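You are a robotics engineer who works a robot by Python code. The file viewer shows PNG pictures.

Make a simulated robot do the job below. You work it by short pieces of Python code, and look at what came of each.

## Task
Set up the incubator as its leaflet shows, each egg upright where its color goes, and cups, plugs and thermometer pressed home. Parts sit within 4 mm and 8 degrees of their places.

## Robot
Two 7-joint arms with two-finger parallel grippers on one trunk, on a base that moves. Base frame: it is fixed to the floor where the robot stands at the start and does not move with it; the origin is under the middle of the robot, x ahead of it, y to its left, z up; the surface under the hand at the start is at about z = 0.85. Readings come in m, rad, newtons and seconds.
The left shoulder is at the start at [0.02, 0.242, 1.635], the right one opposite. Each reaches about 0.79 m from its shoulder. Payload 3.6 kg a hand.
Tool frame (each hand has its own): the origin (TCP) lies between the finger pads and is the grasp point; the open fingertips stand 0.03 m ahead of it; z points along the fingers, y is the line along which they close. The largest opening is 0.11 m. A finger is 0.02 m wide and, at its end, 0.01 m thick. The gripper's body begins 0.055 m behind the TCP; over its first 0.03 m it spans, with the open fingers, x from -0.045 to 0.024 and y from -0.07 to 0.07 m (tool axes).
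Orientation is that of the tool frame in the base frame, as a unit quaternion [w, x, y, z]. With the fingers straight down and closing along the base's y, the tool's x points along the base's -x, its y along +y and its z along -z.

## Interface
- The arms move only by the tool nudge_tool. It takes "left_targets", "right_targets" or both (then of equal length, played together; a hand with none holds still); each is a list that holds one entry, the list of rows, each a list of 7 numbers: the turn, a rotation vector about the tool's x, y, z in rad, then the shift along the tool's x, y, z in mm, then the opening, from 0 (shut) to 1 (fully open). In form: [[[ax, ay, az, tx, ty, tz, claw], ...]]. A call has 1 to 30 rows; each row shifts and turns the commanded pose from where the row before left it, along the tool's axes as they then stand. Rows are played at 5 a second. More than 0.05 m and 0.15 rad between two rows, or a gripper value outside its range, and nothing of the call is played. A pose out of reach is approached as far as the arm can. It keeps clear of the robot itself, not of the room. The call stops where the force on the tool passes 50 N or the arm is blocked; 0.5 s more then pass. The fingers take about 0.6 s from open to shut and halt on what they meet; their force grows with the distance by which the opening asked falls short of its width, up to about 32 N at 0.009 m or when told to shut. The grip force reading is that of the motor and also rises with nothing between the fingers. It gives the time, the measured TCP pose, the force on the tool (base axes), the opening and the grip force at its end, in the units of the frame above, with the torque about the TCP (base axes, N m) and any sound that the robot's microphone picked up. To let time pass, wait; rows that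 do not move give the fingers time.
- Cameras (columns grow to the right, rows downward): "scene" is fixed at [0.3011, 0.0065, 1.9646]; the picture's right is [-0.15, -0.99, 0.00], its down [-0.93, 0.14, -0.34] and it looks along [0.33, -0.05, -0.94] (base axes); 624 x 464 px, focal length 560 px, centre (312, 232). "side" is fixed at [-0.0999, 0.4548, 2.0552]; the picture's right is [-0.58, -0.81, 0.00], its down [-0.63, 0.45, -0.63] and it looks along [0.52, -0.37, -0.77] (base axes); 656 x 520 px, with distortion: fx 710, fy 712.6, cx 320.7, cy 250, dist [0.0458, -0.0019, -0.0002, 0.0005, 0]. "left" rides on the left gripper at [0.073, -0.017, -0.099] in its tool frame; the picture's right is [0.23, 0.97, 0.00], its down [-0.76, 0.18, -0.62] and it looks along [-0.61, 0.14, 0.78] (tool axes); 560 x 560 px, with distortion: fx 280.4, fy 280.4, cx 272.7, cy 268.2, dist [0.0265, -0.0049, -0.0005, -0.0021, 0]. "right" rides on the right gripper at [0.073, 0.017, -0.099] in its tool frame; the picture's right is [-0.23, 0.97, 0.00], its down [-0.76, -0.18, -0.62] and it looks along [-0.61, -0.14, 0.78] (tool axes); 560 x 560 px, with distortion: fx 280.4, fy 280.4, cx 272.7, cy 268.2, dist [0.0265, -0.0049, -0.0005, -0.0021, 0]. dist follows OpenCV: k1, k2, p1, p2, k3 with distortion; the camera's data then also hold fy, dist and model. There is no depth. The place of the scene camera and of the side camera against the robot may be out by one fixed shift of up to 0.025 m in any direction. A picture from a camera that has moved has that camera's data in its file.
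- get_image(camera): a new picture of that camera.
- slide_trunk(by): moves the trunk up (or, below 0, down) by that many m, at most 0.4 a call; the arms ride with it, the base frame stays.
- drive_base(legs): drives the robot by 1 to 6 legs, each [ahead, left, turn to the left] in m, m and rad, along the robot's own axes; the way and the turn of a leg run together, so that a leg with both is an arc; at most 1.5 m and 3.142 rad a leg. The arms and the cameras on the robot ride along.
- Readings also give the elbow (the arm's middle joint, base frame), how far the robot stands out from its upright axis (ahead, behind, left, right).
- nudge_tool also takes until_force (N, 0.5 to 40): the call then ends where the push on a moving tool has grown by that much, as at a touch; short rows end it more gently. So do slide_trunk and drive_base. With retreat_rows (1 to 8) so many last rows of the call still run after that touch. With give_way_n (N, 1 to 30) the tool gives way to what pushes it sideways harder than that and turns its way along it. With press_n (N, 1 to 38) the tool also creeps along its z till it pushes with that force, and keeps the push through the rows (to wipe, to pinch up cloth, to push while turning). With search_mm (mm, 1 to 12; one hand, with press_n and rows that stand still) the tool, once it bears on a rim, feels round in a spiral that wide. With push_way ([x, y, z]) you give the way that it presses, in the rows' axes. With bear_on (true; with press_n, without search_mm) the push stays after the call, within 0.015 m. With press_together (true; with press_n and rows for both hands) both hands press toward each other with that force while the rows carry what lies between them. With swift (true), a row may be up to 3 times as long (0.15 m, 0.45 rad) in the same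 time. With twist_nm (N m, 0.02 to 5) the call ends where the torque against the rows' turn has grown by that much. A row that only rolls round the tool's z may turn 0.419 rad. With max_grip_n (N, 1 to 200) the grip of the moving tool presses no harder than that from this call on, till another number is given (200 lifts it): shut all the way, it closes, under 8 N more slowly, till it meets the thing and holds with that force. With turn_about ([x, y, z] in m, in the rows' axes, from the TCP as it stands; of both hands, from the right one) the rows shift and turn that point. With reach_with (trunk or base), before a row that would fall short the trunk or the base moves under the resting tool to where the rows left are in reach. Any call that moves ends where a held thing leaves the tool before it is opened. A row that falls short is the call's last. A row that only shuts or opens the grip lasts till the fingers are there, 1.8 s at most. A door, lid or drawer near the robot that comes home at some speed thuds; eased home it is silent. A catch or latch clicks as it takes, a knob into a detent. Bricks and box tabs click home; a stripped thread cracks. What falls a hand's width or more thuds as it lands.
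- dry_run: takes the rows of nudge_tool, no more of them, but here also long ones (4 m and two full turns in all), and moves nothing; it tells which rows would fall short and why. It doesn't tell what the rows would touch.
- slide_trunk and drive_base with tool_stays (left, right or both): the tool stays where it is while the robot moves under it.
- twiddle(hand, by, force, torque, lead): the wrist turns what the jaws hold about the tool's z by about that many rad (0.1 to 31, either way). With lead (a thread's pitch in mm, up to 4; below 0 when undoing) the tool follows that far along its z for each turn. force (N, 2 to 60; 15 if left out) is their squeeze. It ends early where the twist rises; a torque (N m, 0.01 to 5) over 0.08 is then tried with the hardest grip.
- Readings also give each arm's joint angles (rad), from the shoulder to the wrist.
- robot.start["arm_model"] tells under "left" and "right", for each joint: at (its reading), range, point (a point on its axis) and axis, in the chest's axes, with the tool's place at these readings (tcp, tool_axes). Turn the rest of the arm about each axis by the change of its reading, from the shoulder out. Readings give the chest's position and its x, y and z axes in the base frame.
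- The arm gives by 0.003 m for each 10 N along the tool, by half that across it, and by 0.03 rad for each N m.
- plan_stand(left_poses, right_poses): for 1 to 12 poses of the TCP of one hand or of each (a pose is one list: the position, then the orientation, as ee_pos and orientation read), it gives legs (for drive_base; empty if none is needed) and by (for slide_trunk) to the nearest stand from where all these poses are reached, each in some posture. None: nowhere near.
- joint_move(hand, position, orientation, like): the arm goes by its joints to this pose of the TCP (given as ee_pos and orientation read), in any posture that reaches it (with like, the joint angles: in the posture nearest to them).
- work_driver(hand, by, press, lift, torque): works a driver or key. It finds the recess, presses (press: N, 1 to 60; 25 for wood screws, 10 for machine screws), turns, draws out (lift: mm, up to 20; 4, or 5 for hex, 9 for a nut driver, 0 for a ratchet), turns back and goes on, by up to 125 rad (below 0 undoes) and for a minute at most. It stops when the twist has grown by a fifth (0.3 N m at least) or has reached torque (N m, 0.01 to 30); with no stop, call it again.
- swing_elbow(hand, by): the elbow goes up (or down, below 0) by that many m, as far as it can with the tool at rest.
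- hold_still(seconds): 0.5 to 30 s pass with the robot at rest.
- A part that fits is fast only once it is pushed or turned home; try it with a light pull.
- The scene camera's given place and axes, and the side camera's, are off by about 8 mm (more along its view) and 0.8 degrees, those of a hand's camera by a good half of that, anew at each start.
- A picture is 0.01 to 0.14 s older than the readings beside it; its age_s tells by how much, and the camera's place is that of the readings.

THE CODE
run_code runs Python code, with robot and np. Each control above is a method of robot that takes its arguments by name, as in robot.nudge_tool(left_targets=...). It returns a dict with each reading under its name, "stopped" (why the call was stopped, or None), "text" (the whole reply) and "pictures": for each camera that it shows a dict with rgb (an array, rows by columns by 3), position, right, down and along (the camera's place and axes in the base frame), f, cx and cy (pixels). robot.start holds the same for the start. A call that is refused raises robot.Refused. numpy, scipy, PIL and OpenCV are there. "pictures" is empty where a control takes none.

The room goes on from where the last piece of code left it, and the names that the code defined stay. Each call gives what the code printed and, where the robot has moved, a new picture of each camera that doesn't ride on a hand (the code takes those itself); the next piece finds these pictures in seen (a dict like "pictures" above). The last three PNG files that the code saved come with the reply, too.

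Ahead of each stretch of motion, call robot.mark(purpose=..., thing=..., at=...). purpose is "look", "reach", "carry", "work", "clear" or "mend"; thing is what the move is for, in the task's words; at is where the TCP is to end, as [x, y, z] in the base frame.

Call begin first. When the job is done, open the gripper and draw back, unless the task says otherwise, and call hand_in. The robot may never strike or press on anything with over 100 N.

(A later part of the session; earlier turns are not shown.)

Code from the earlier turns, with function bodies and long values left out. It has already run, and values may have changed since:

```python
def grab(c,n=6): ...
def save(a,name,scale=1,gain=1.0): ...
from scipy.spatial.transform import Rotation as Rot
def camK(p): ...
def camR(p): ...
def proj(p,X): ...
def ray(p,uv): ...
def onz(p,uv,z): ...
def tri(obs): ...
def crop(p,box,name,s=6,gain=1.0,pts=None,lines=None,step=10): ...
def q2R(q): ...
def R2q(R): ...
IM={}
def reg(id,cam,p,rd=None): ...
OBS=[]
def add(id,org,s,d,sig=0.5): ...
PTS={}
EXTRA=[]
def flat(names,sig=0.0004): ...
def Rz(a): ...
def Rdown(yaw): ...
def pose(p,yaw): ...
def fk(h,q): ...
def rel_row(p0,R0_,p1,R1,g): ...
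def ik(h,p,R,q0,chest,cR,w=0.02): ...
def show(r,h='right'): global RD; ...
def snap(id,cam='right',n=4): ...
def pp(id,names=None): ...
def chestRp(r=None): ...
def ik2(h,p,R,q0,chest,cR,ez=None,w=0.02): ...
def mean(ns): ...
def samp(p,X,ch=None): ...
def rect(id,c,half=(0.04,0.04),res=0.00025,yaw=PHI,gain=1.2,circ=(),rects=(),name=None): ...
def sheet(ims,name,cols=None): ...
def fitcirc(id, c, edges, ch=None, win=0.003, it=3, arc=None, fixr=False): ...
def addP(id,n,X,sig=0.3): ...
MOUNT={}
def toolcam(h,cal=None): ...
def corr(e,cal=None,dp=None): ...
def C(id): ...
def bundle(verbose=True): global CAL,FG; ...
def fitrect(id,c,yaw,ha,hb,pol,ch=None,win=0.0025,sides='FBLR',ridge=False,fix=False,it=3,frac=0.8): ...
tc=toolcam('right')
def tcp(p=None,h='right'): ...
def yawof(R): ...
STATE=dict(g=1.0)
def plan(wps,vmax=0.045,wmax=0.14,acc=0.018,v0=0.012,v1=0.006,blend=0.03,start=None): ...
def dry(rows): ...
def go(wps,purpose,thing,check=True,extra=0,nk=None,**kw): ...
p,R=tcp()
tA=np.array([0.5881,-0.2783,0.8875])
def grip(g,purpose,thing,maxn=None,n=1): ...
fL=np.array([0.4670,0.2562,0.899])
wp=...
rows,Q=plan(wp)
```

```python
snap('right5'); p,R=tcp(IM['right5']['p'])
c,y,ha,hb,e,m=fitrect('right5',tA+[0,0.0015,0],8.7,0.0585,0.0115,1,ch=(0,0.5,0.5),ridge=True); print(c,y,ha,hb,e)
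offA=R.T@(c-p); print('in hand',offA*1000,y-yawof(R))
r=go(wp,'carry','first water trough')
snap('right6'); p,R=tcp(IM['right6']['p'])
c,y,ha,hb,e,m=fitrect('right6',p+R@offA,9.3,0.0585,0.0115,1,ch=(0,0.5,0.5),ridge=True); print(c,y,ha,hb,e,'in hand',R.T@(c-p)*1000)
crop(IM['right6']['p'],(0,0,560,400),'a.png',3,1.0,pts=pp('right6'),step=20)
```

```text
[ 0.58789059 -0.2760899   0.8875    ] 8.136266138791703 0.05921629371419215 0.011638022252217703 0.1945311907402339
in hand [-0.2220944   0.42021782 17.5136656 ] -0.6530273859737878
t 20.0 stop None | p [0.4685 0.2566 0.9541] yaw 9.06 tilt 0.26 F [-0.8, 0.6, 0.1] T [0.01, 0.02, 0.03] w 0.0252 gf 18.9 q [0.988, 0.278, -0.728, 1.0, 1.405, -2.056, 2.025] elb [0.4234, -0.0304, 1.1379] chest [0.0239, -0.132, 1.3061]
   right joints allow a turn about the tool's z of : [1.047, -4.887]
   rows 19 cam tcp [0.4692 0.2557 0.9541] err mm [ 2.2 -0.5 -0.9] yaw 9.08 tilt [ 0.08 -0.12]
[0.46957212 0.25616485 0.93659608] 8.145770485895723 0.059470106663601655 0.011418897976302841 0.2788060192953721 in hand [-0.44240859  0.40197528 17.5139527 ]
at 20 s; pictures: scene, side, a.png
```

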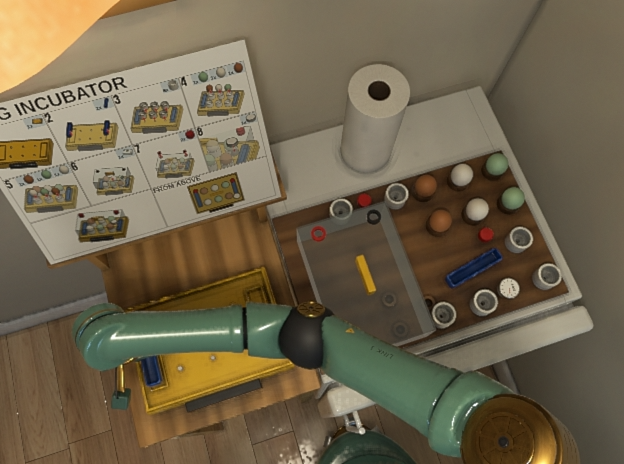

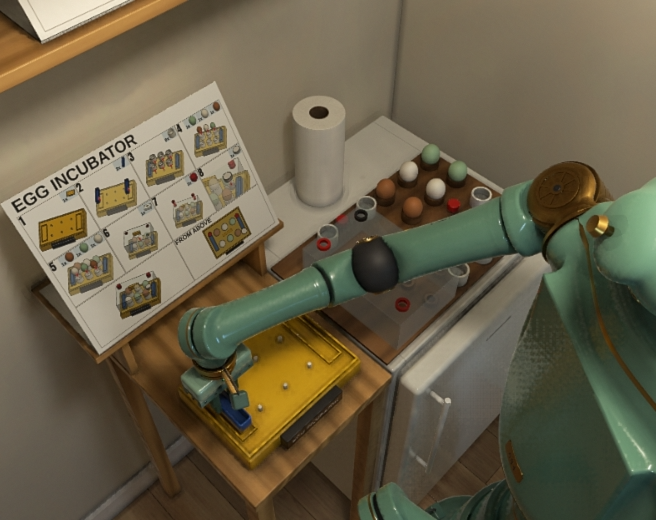

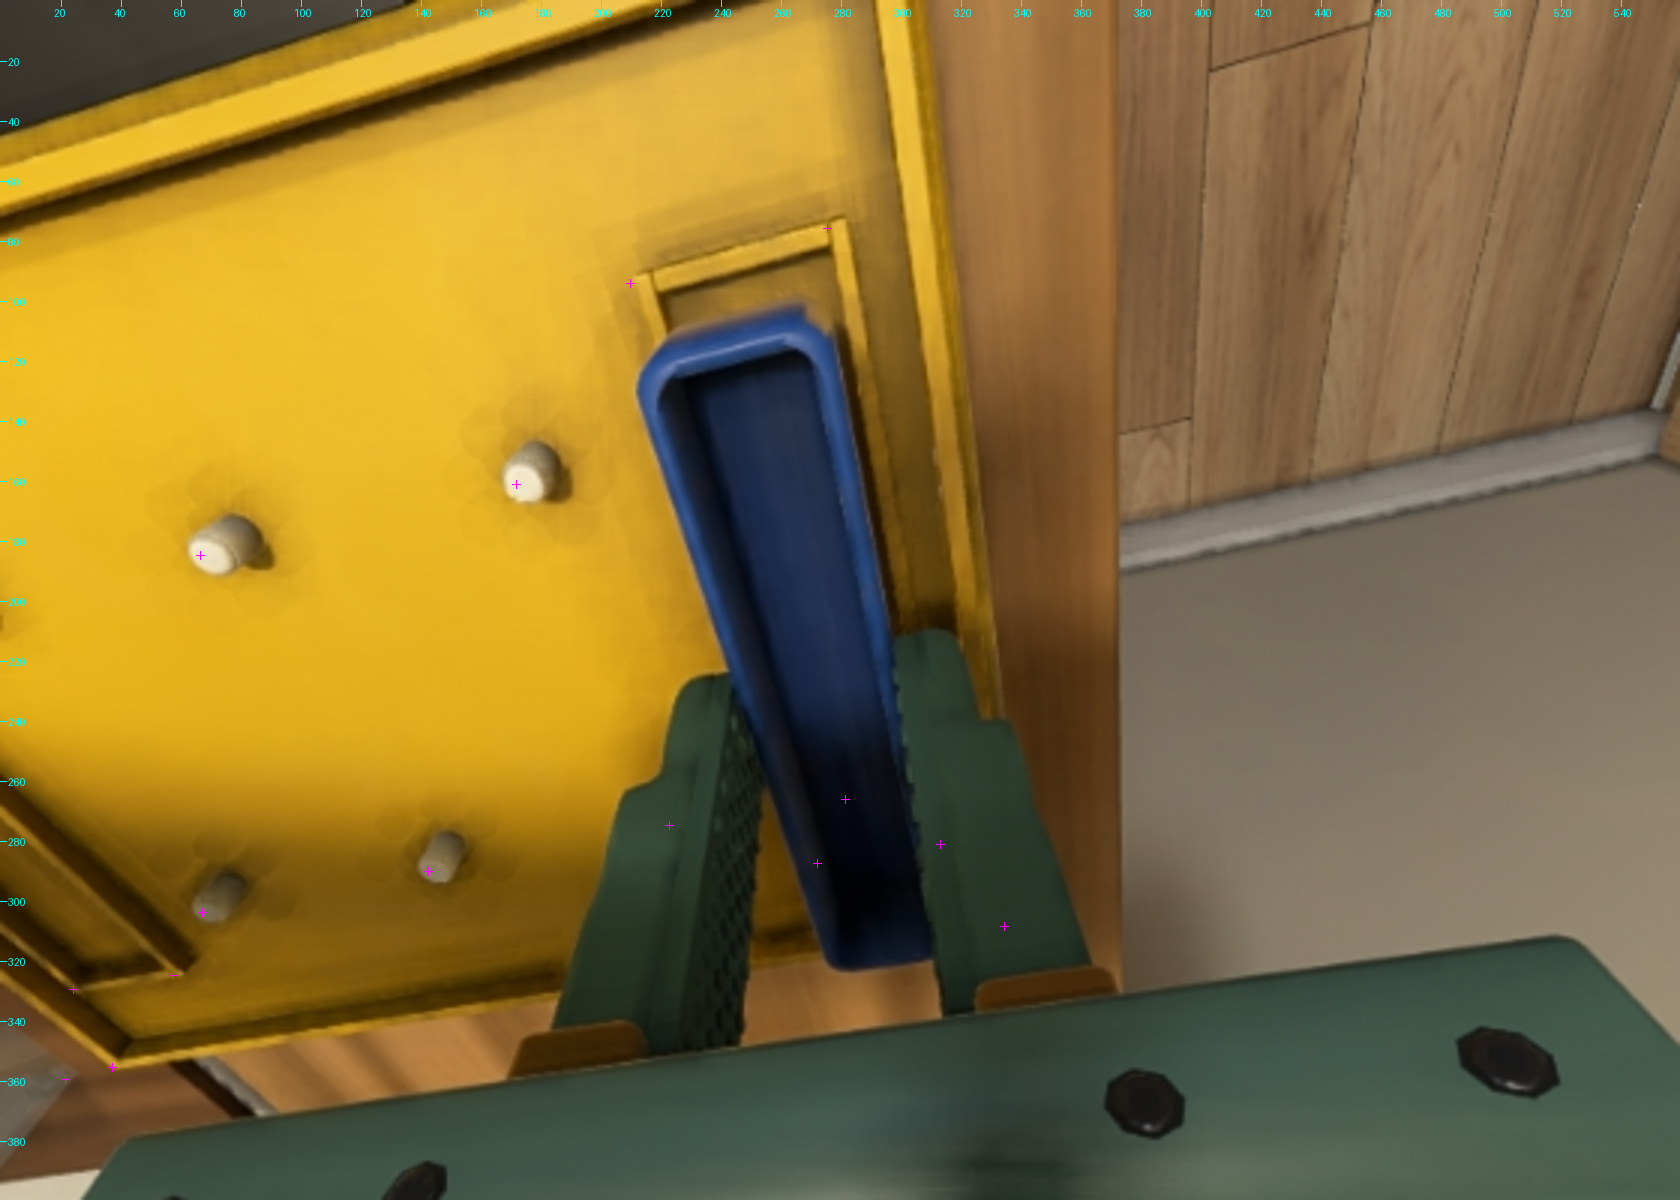

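```python
add('right6',(0,0),3,dict(pFL=(523,483),pFM=(210,555),pBL=(433,870),pBM=(207,908)),0.4)
add('right6',(0,0),3,dict(fLFL=(839,227),fLFR=(645,281),fRBL=(185,970),fRBR=(78,990),rBR=(120,1060)),0.7)
sd=bundle()
for n in sorted(PTS):
    if n[0] in 'pfr': print(n,np.round(PTS[n],4),np.round(sd[n]*1000,1))
ims=[rect('right6',PTS[n],(0.015,0.015),res=0.0001,circ=[0.003,0.004],gain=1) for n in ['pFL','pFM','pBL','pBM']]
sheet(ims,'a.png')
fLm=mean(['fLBL','fLBR','fLFL','fLFR']); print(fLm)
rect('right6',fLm,(0.11,0.06),res=0.0002,rects=[(0.061,0.014),(0.064,0.017)],gain=1,name='b.png')
```

```text
cost 945.9358391312395 561 FG [0.00956938 0.0567145  0.02958537]
scene [ 4.2 -4.4  9.5] [-0.94  0.82 -0.12] sd [4.1 4.4 6.2] [0.19 0.15 0.06]
side [-1.1  4.4 -8.9] [-0.03  0.07  0.5 ] sd [4.  4.5 6.1] [0.15 0.14 0.09]
left [0.3 2.  1.7] [-0.19 -0.19  0.25] sd [0.4 0.9 1.5] [0.1  0.09 0.08]
right [-1.1 -2.   1.1] [ 0.15  0.12 -0.27] sd [0.3 0.9 1.5] [0.07 0.06 0.05]
common [  4.3  -4.4 -12. ]
scene0 rms 0.3 [] 
side0 rms 0.36 [] 
left0 rms 0.35 [] [-0.1 -0.   0.   0.  -0.2  0.1]
right0 rms 0.24 [] [-0.  -0.1 -0.1  1.  -0.2  0.3]
right1 rms 0.2 [] [ 0.   0.1 -0.1 -0.3 -0.   0.3]
side1 rms 0.36 [('h_fl', [-0.3, 1.4])] 
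right2 rms 0.17 [] [-0.  -0.   0.2 -0.4  0.5 -0.3]
right3 rms 0.1 [] [ 0.   0.2 -0.1 -0.5 -0.1  0. ]
scene3 rms 0.16 [] 
side3 rms 0.17 [] 
right6 rms 25.16 [('pBL', [77.9, -12.8]), ('pBM', [71.1, -10.0]), ('rBR', [-0.3, 1.6])] [-0.  -0.1  0.1  0.3  0.1 -0.5]
right [[0.5, 0.3], [-0.7, -0.7], [0.1, 0.1], [-0.3, -0.3]]
left [[-0.0, -0.3], [0.2, 0.7], [0.7, -0.1], [-0.3, 0.2]]
fLBL [0.529  0.2814 0.895 ] [0.9 0.8 1.7]
fLBR [0.5333 0.251  0.8952] [0.9 0.7 1.7]
fLFL [0.404  0.2619 0.8952] [0.6 0.4 1.6]
fLFR [0.4091 0.2311 0.895 ] [0.6 0.4 1.6]
fRBL [0.5631 0.0727 0.8947] [0.7 0.5 1.6]
fRBR [0.5669 0.042  0.8954] [0.7 0.5 1.6]
fRFL [0.4386 0.0524 0.8952] [0.7 0.6 1.7]
fRFR [0.4438 0.0226 0.8952] [0.7 0.5 1.7]
pBL [0.5147 0.2166 0.9026] [0.7 0.6 1.7]
pBM [0.524  0.1564 0.9039] [0.7 0.5 1.8]
pBR [0.5343 0.0978 0.9018] [0.6 0.4 1.6]
pFL [0.4363 0.2055 0.9013] [0.6 0.3 1.6]
pFM [0.4458 0.1454 0.9009] [0.6 0.4 1.6]
pFR [0.4555 0.0849 0.9016] [0.6 0.4 1.6]
rBL [0.5569 0.2985 0.8972] [0.9 0.8 1.7]
rBR [0.6001 0.0349 0.8968] [0.8 0.6 1.7]
rFL [0.3725 0.2687 0.8973] [0.8 0.6 1.7]
rFR [0.4153 0.0054 0.8972] [0.7 0.5 1.7]
ring1 [ 0.4485 -0.2107  0.8708] [0.8 0.7 1.8]
ring2 [ 0.5096 -0.2009  0.871 ] [0.6 0.4 1.8]
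ring3 [ 0.4914 -0.2748  0.871 ] [0.6 0.3 1.8]
[0.46884539 0.25634016 0.89510159]
at 20 s; pictures: a.png, b.png
```

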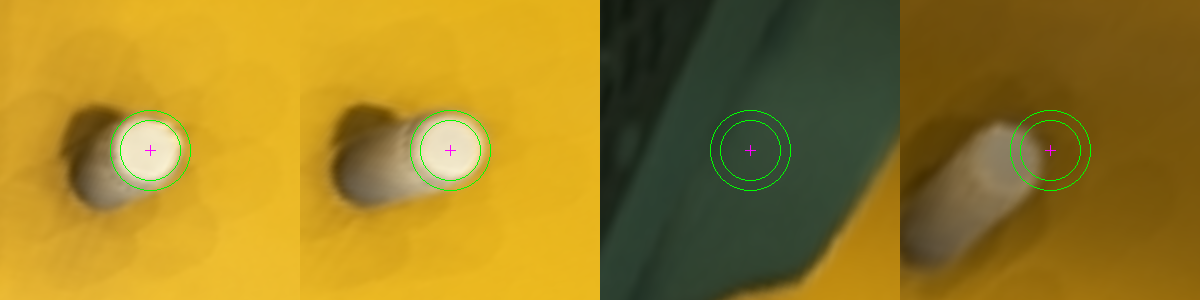

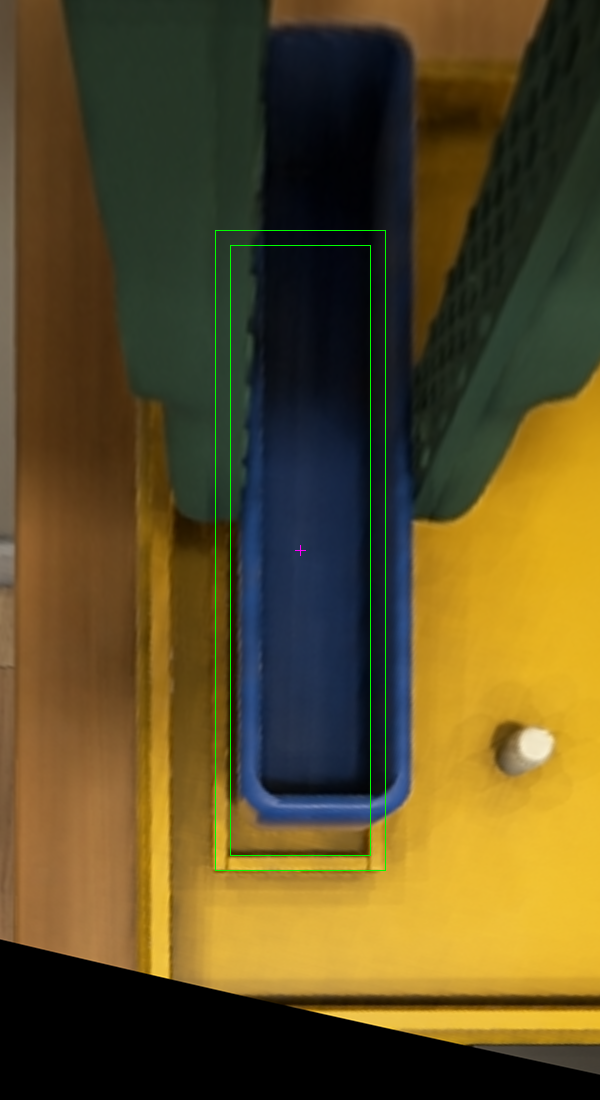

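```python
OBS[:]=[o for o in OBS if not(o[0]=='right6' and o[1] in('pBL','pBM'))]
add('right6',(0,0),3,dict(pBM=(433,870),pBR=(207,908)),0.4)
def basefit(D):
    P=np.array([D[n][:2] for n in ['pBL','pBM','pBR','pFL','pFM','pFR']])
    Fr=np.array([D[n][:2] for n in ['fLBL','fLBR','fLFL','fLFR','fRBL','fRBR','fRFL','fRFR']])
    Rm=np.array([D[n][:2] for n in ['rBL','rBR','rFL','rFR']])
    c=(P.sum(0)*2+Fr.sum(0)+Rm.sum(0))/24
    v=(P[0]+P[3]-P[2]-P[5])+(Fr[:4].sum(0)-Fr[4:].sum(0))+(Rm[0]+Rm[2]-Rm[1]-Rm[3]); v/=np.linalg.norm(v); M=np.array([[v[1],-v[0]],v]).T
    out=[];dims=[]
    for X,su,sv in [(P,[1,1,1,-1,-1,-1],[1,0,-1,1,0,-1]),(Fr[[0,2,5,7]],[1,-1,1,-1],[1,1,-1,-1]),(Fr[[1,3,4,6]],[1,-1,1,-1],[1,1,-1,-1]),(Rm,[1,1,-1,-1],[1,-1,1,-1])]:
        L=(X-c)@M; S=np.array([su,sv]).T; d=(L*S).sum(0)/(S*S).sum(0); dims.append(d); out.append((L-S*d).ravel())
    return c,np.degrees(np.arctan2(-v[0],v[1])),dims,np.concatenate(out)
EXTRA.append(lambda cal,D: basefit(D)[3]/0.00015)
sd=bundle()
print(basefit(PTS)[:3])
for n in sorted(PTS):
    print(n,np.round(PTS[n],4),end='; ')
ims=[rect('right6',PTS[n],(0.015,0.015),res=0.0001,circ=[0.003,0.004],gain=1) for n in ['pFL','pFM','pBM','pBR']]
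sheet(ims,'a.png')
fLm=mean(['fLBL','fLBR','fLFL','fLFR']); print(fLm)
rect('right6',fLm,(0.11,0.06),res=0.0002,rects=[(0.061,0.014),(0.064,0.017)],gain=1,name='b.png',yaw=basefit(PTS)[1])
```

```text
cost 75.88542622837937 597 FG [0.00959154 0.05687156 0.02965985]
scene [ 5.  -3.8  9.5] [-0.94  0.81 -0.16] sd [4.2 4.3 6.2] [0.19 0.14 0.05]
side [-2.   4.1 -9.5] [-0.08  0.13  0.4 ] sd [4.1 4.4 6.2] [0.15 0.14 0.08]
left [0.2 2.1 1.5] [-0.11 -0.14  0.21] sd [0.4 0.9 1.5] [0.1  0.09 0.08]
right [-1.1 -2.1  0.7] [ 0.1   0.14 -0.28] sd [0.3 0.9 1.5] [0.07 0.06 0.05]
common [  4.8  -3.8 -11. ]
scene0 rms 0.29 [] 
side0 rms 0.26 [] 
left0 rms 0.32 [] [-0.1 -0.   0.   0.1 -0.2  0. ]
right0 rms 0.23 [] [-0.  -0.2 -0.   1.2 -0.4  0.2]
right1 rms 0.32 [] [ 0.   0.1 -0.1 -0.1  0.1  0.3]
side1 rms 0.35 [('h_fl', [-0.3, 1.3])] 
right2 rms 0.17 [] [-0.  -0.   0.2 -0.2  0.5 -0.3]
right3 rms 0.09 [] [ 0.   0.2 -0.1 -0.6 -0.1  0. ]
scene3 rms 0.15 [] 
side3 rms 0.16 [] 
right6 rms 0.61 [('fRBL', [-1.8, 0.2])] [ 0.  -0.   0.1 -0.2  0.1 -0.2]
right [[0.5, 0.2], [-0.7, -0.8], [-0.0, 0.2], [-0.5, -0.3]]
left [[-0.1, -0.4], [0.1, 0.6], [0.8, 0.1], [-0.3, 0.3]]
(array([0.485314  , 0.15185969]), np.float64(9.256786468680875), [array([0.03989685, 0.0609707 ]), array([0.06270913, 0.12146405]), array([0.06287299, 0.09050242]), array([0.09338256, 0.13343375])])
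Lb_fl [ 0.6554 -0.0406  0.8604]; Lb_nl [ 0.4    -0.0824  0.8605]; Lb_nr [ 0.4288 -0.2597  0.8606]; Lbk [ 0.6532 -0.1869  0.9568]; Lrf [ 0.635  -0.0786  0.9568]; Lrn [ 0.431  -0.1122  0.9569]; Lt_fl [ 0.6549 -0.0397  0.9482]; Lt_fr [ 0.6838 -0.2174  0.9482]; Lt_nl [ 0.4002 -0.0821  0.9483]; Lt_nr [ 0.4288 -0.259   0.9482]; c1 [ 0.4623 -0.2953  0.8913]; c2 [ 0.4743 -0.3802  0.8913]; c3 [ 0.5063 -0.5173  0.8914]; c4 [ 0.5887 -0.4826  0.8912]; c5 [ 0.7184 -0.2561  0.8912]; c6 [ 0.7012 -0.137   0.8913]; eBf [ 0.7264 -0.3177  0.8927]; eBn [ 0.6472 -0.331   0.8929]; eGf [ 0.752  -0.4753  0.8926]; eGn [ 0.6732 -0.4882  0.8925]; eWf [ 0.739  -0.3968  0.8924]; eWn [ 0.6601 -0.4096  0.8926]; fLBL [0.5277 0.2818 0.8954]; fLBR [0.5328 0.2513 0.8955]; fLFL [0.4039 0.2617 0.8955]; fLFR [0.4087 0.2311 0.8954]; fRBL [0.562  0.0727 0.8953]; fRBR [0.5667 0.0421 0.8957]; fRFL [0.4379 0.0524 0.8956]; fRFR [0.443  0.022  0.8956]; g1 [ 0.6087 -0.4185  0.8835]; g2 [ 0.7173 -0.1879  0.8834]; h_fl [ 0.5755 -0.1378  0.9776]; h_fr [ 0.5774 -0.1509  0.9775]; h_nl [ 0.5068 -0.1486  0.9774]; h_nr [ 0.5098 -0.1617  0.9775]; pBL [0.5148 0.2185 0.9001]; pBM [0.5247 0.1582 0.9007]; pBR [0.5344 0.0981 0.9005]; pFL [0.4362 0.2056 0.9007]; pFM [0.4458 0.1454 0.9006]; pFR [0.4557 0.0853 0.9003]; rBL [0.556  0.2986 0.8976]; rBR [0.599  0.0352 0.8974]; rFL [0.3717 0.2686 0.8977]; rFR [0.4147 0.0052 0.8977]; ring1 [ 0.4483 -0.2106  0.8709]; ring2 [ 0.5094 -0.2008  0.8711]; ring3 [ 0.4913 -0.2748  0.8711]; tA_fl [ 0.6471 -0.2584  0.8825]; tA_fr [ 0.6495 -0.2814  0.8825]; tA_nl [ 0.5301 -0.2758  0.8825]; tA_nr [ 0.5321 -0.2995  0.8824]; tB_fl [ 0.5346 -0.3195  0.8824]; tB_fr [ 0.5772 -0.4289  0.8825]; tB_nl [ 0.5121 -0.3277  0.8825]; tB_nr [ 0.5556 -0.4378  0.8825]; th [ 0.4939 -0.4352  0.8833]; [0.46828387 0.2564995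  0.89543404]
at 20 s; pictures: a.png, b.png
```

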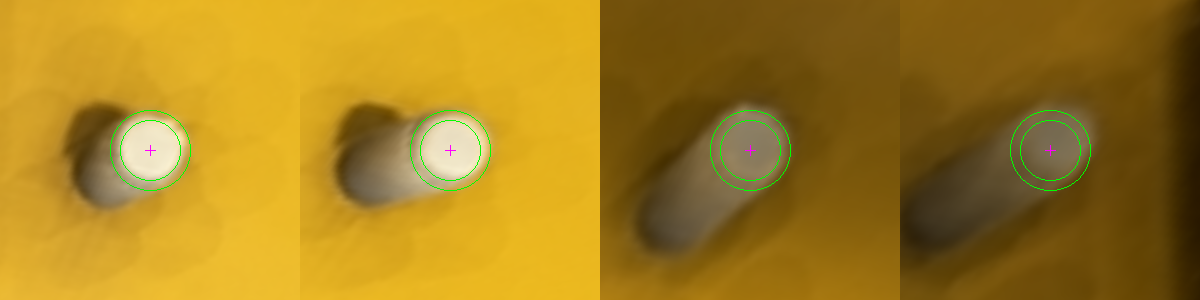

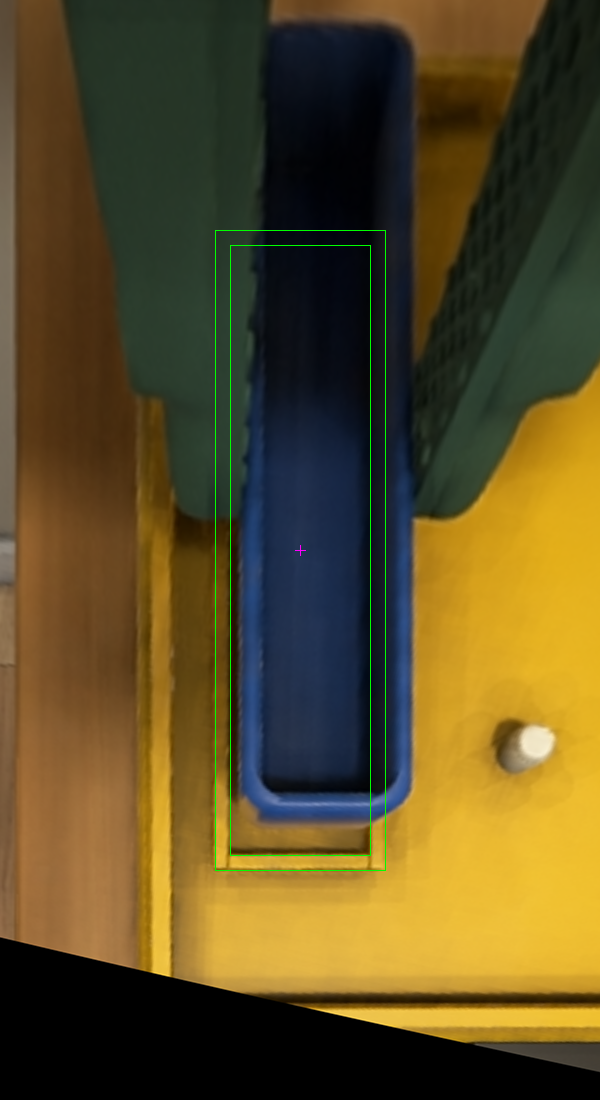

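```python
ims=[]
for id in ['right2','right3','right4','right5']:
    c,y,ha,hb,e,m=fitrect(id,[0.5895,-0.278,0.8825],8.7,0.0585,0.0115,1,ch=(0,0.5,0.5),ridge=True); print(id,c.round(4),round(y,2),round(ha,4),round(hb,4),round(e,2))
    ims.append(rect(id,c,(0.07,0.025),res=0.00015,yaw=y,rects=[(0.06,0.013)],gain=1.8))
p5,R5=tcp(IM['right5']['p']); offA=R5.T@(c-p5); print(offA*1000)
p,R=tcp(IM['right6']['p'])
c,y,ha,hb,e,m=fitrect('right6',p+R@offA,9.3,0.0585,0.0115,1,ch=(0,0.5,0.5),ridge=True); print(c,y,ha,hb,e,'in hand',R.T@(c-p)*1000)
ims.append(rect('right6',p+R@offA,(0.07,0.025),res=0.00015,yaw=yawof(R),rects=[(0.06,0.013)],gain=1.8))
sheet(ims,'a.png')
```

```text
right2 [ 0.59   -0.2786  0.8825] 8.63 0.0587 0.0116 0.2
right3 [ 0.5902 -0.279   0.8825] 8.71 0.0588 0.0115 0.12
right4 [ 0.5898 -0.2788  0.8825] 8.08 0.0585 0.0117 0.19
right5 [ 0.5891 -0.2766  0.8825] 8.09 0.0586 0.0118 0.2
[-1.36668477 -0.23112838 22.51081148]
[0.47064734 0.25586056 0.93160171] 8.395518737382194 0.05864087647681075 0.011516699746204818 0.2512315169090583 in hand [-1.45054759 -0.05684141 22.51050811]
at 20 s; pictures: a.png
```

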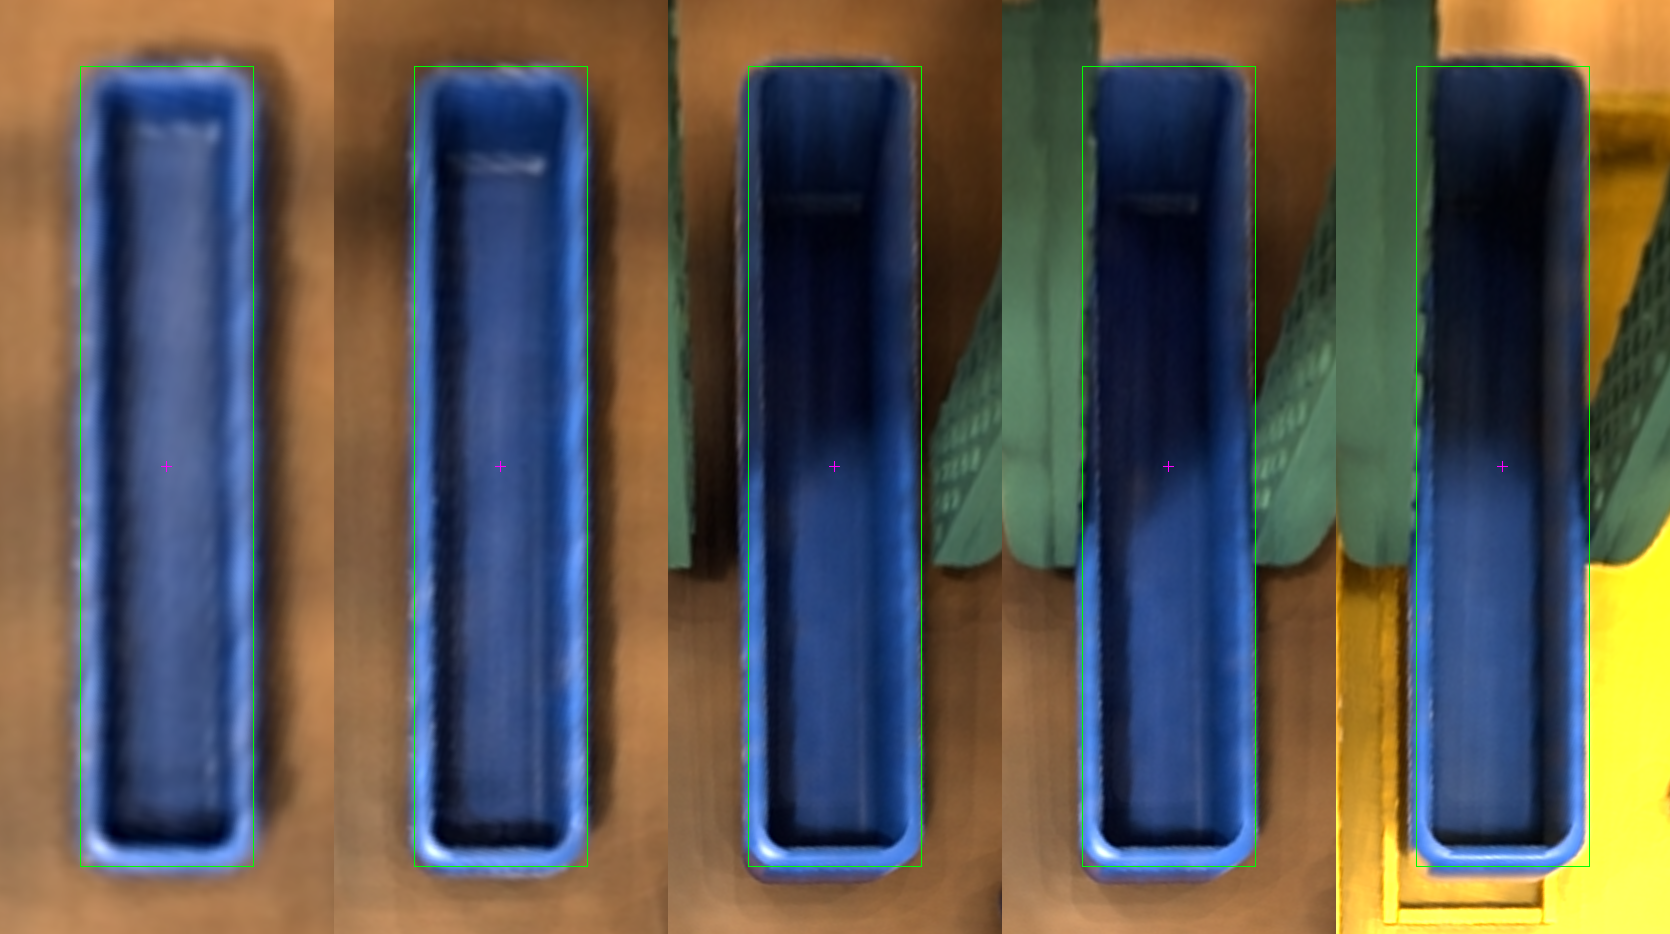

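```python
BC,PHI,dims,_=basefit(PTS); U=Rz(PHI)[:,0]; V=Rz(PHI)[:,1]
def B(u,v,z): return np.array([BC[0],BC[1],z])+u*U+v*V
t=B(-0.002,0.106-0.0002,0.9435)
r=go([(t,PHI,None)],'carry','first water trough',v0=0.006,v1=0.003,acc=0.003)
snap('right7'); p,R=tcp(IM['right7']['p'])
ims=[rect('right7',B(0,0.106,0.8955),(0.075,0.03),res=0.00015,yaw=PHI,rects=[(0.061,0.014),(0.064,0.017)],gain=1.),
     rect('right7',B(0,0.106,p[2]-0.0225),(0.075,0.03),res=0.00015,yaw=PHI,rects=[(0.060,0.013)],gain=1.8)]
sheet(ims,'a.png')
```

```text
t 21.2 stop None | p [0.4662 0.2568 0.9429] yaw 9.06 tilt 0.16 F [-0.9, 0.4, -0.6] T [-0.03, -0.02, -0.01] w 0.0252 gf 18.4 q [0.977, 0.265, -0.735, 0.976, 1.375, -2.014, 2.0] elb [0.4202, -0.0309, 1.1379] chest [0.0239, -0.1321, 1.3061]
   right joints allow a turn about the tool's z of : [1.047, -4.887]
   rows 3 cam tcp [0.4657 0.2568 0.9439] err mm [-0.6  0.8  0.4] yaw 8.98 tilt [ 0.07 -0.3 ]
at 21 s; pictures: scene, side, a.png
```

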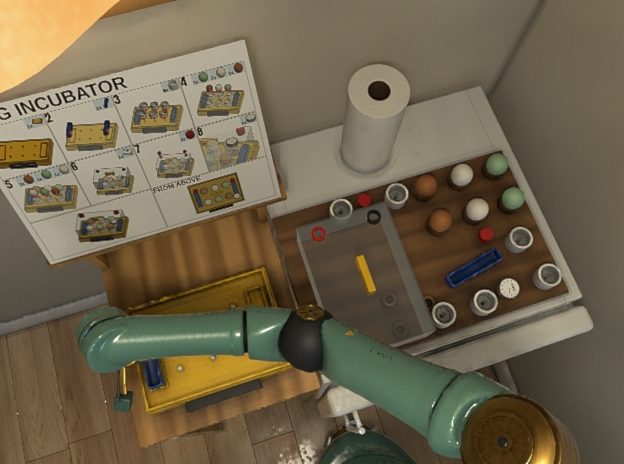

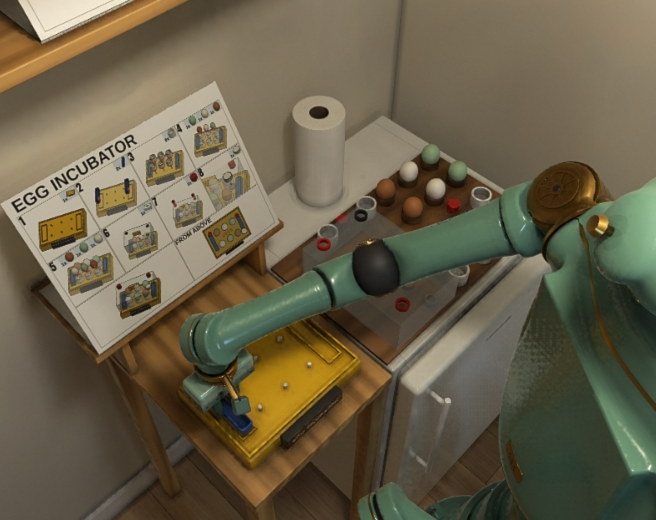

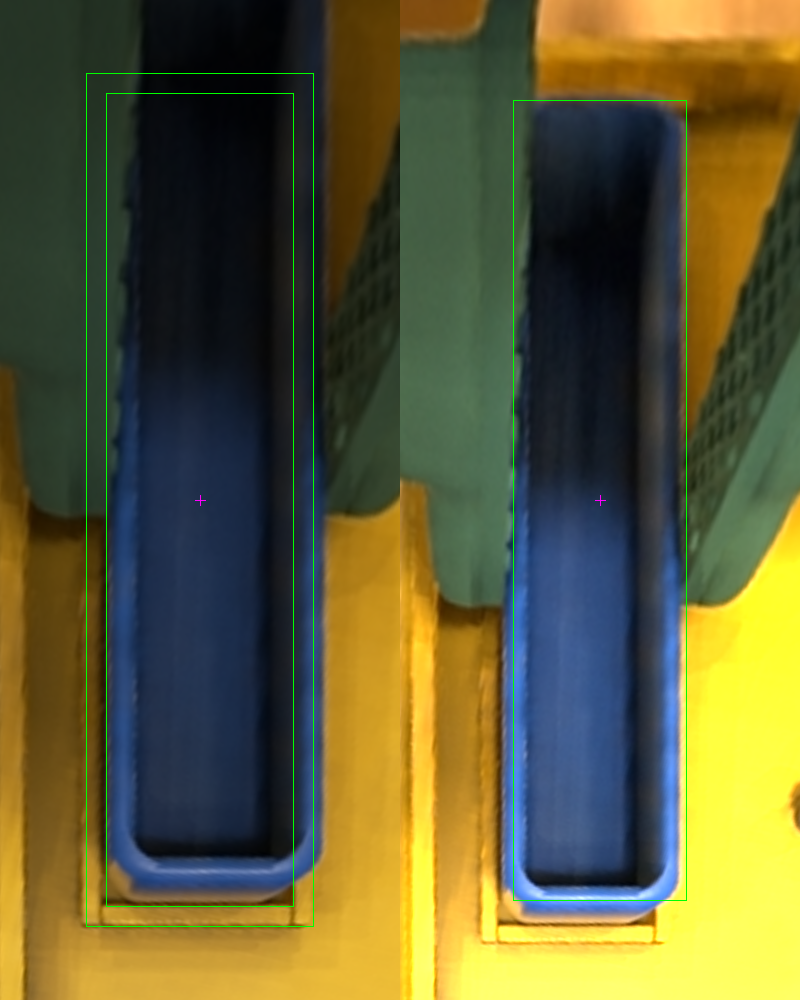

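```python
def down(dz,purpose,thing,force=4,step=0.003,dxy=(0,0),nk=None,dyaw=0):
    p,R=tcp(); n=int(np.ceil(dz/step)); rows=[]
    for i in range(n):
        d=np.array([dxy[0] if i==0 else 0,dxy[1] if i==0 else 0,-dz/n])
        rows.append([0.,0.,-np.radians(dyaw) if i==0 else 0.]+[float(x) for x in R.T@d*1000]+[STATE['g']])
    robot.mark(purpose=purpose,thing=thing,at=[float(x) for x in p+[dxy[0],dxy[1],-dz]])
    r=robot.nudge_tool(right_targets=[rows],until_force=force,**(nk or {})); show(r)
    p,R=tcp(); print('   cam tcp',p.round(4),'yaw %.2f'%yawof(R)); return r
r=down(0.012,'carry','first water trough',dxy=-0.0003*V[:2],dyaw=0.2)
snap('right8'); p,R=tcp(IM['right8']['p'])
ims=[rect('right8',B(0,0.106,0.8955),(0.075,0.03),res=0.00015,yaw=PHI,rects=[(0.061,0.014),(0.064,0.017)],gain=1.),
     rect('right8',B(0,0.106,0.9125),(0.075,0.03),res=0.00015,yaw=PHI,rects=[(0.060,0.013)],gain=1.8)]
sheet(ims,'a.png')
```

```text
t 22.1 stop stopped in row 2 (right hand): the force on the tool changed by as much as was asked; the commanded pose now lies on the row's line, as far along as the tool got | p [0.4653 0.2564 0.9434] yaw 9.29 tilt 0.16 F [0.2, 0.0, 0.0] T [0.01, 0.0, 0.02] w 0.0252 gf 18.9 q [0.97, 0.271, -0.733, 0.99, 1.375, -2.014, 1.998] elb [0.4232, -0.0328, 1.1337] chest [0.0239, -0.1323, 1.3061]
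   right joints allow a turn about the tool's z of : [1.047, -4.887]
   stopped in row 2 (right hand) : the force on the tool changed by as much as was asked; the commanded pose now lies on the row's line, as far along as the tool got
   cam tcp [0.4659 0.2554 0.9433] yaw 9.32
at 22 s; pictures: scene, side, a.png
```

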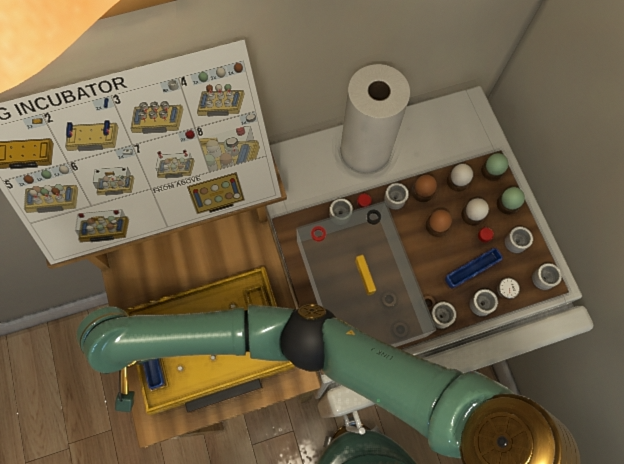

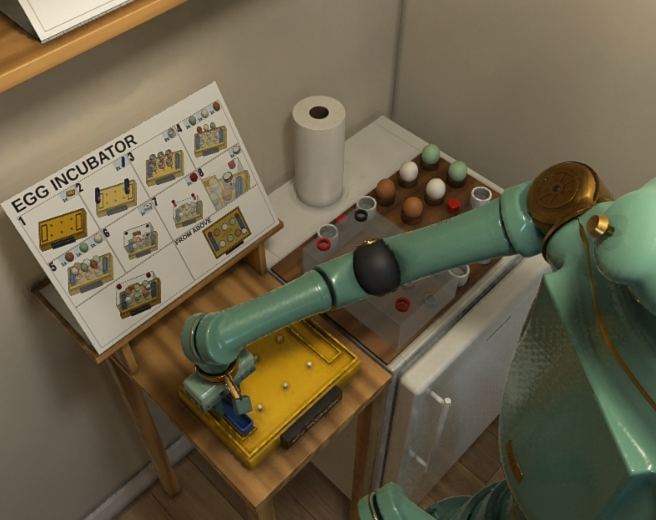

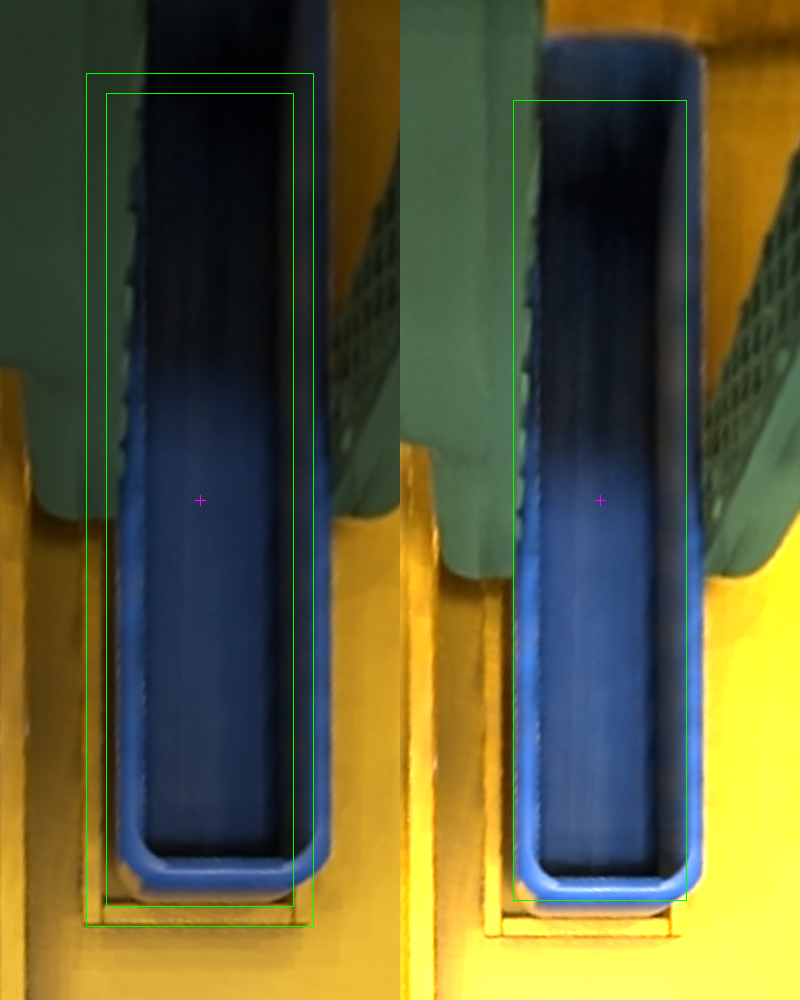

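```python
r=down(0.011,'carry','first water trough',force=7,step=0.002,dxy=0.0004*V[:2])
snap('right8'); p,R=tcp(IM['right8']['p'])
ims=[rect('right8',B(0,0.106,0.8955),(0.075,0.03),res=0.00015,yaw=PHI,rects=[(0.061,0.014),(0.064,0.017)],gain=1.),
     rect('right8',B(0,0.106,0.9125),(0.075,0.03),res=0.00015,yaw=PHI,rects=[(0.060,0.013)],gain=1.8)]
sheet(ims,'a.png')
```

```text
t 23.7 stop stopped in row 5 (right hand): the force on the tool changed by as much as was asked; the commanded pose now lies on the row's line, as far along as the tool got | p [0.4657 0.2566 0.9397] yaw 9.52 tilt 0.16 F [0.1, -0.5, 1.6] T [-0.01, -0.05, -0.05] w 0.0252 gf 18.2 q [0.976, 0.262, -0.731, 0.962, 1.365, -1.991, 1.974] elb [0.4211, -0.0281, 1.1328] chest [0.0238, -0.1324, 1.3061]
   right joints allow a turn about the tool's z of : [1.047, -4.887]
   stopped in row 5 (right hand) : the force on the tool changed by as much as was asked; the commanded pose now lies on the row's line, as far along as the tool got
   cam tcp [0.4664 0.2567 0.9399] yaw 9.44
at 24 s; pictures: scene, side, a.png
```

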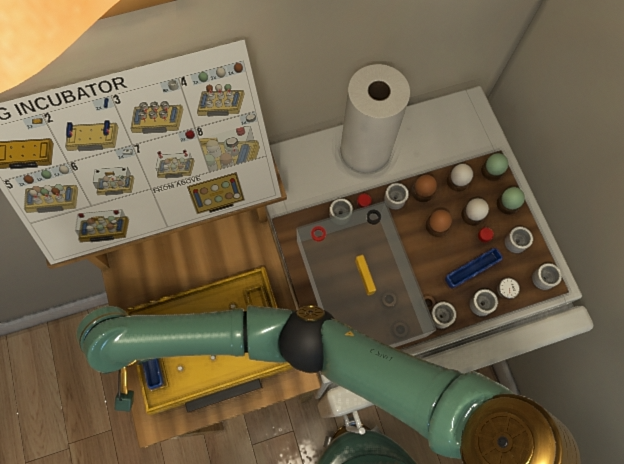

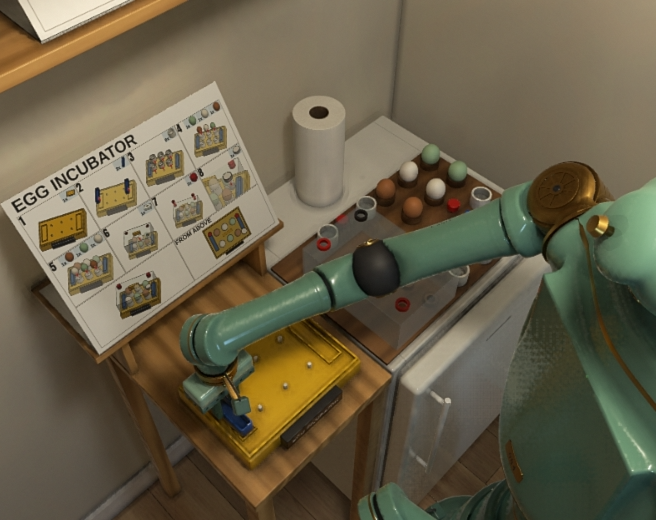

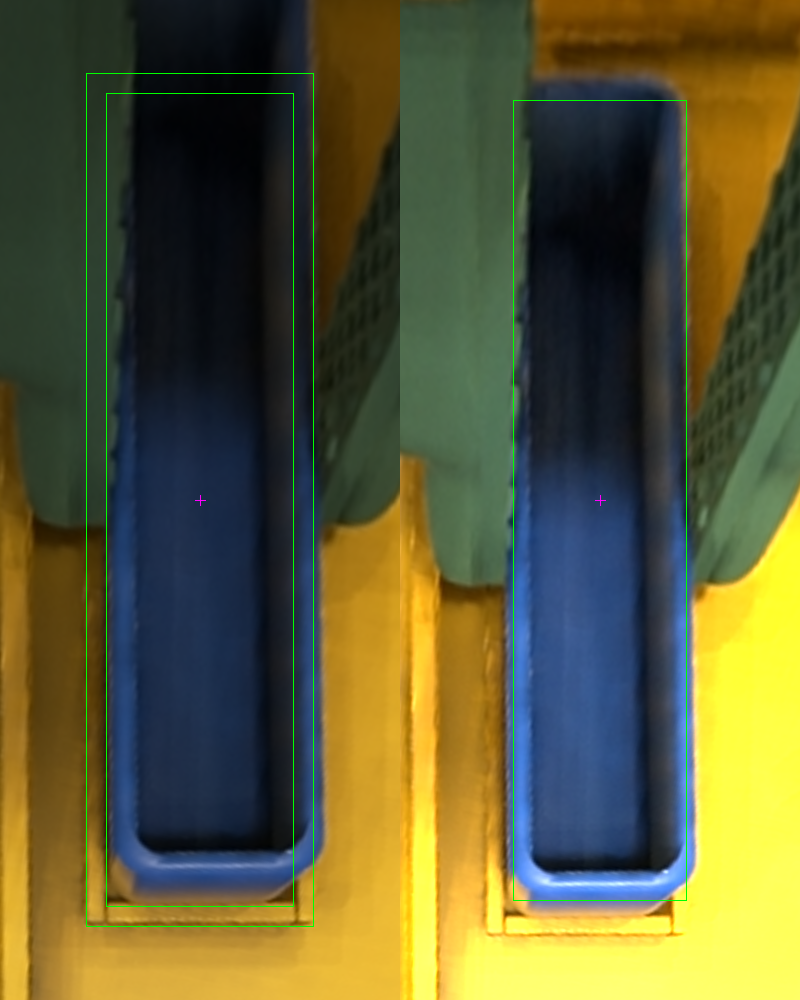

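```python
sheet([crop(IM[i]['p'],(190,70,310,170),None,6,1.2) for i in ['right5','right6','right7','right8']],'a.png',2)
sheet([crop(IM[i]['p'],(230,270,350,345),None,6,2.5) for i in ['right5','right6','right7','right8']],'b.png',2)
snap('side8','side',8); crop(IM['side8']['p'],(180,360,290,470),'c.png',9,1.5)
```

```text
at 24 s; pictures: a.png, b.png, c.png
```

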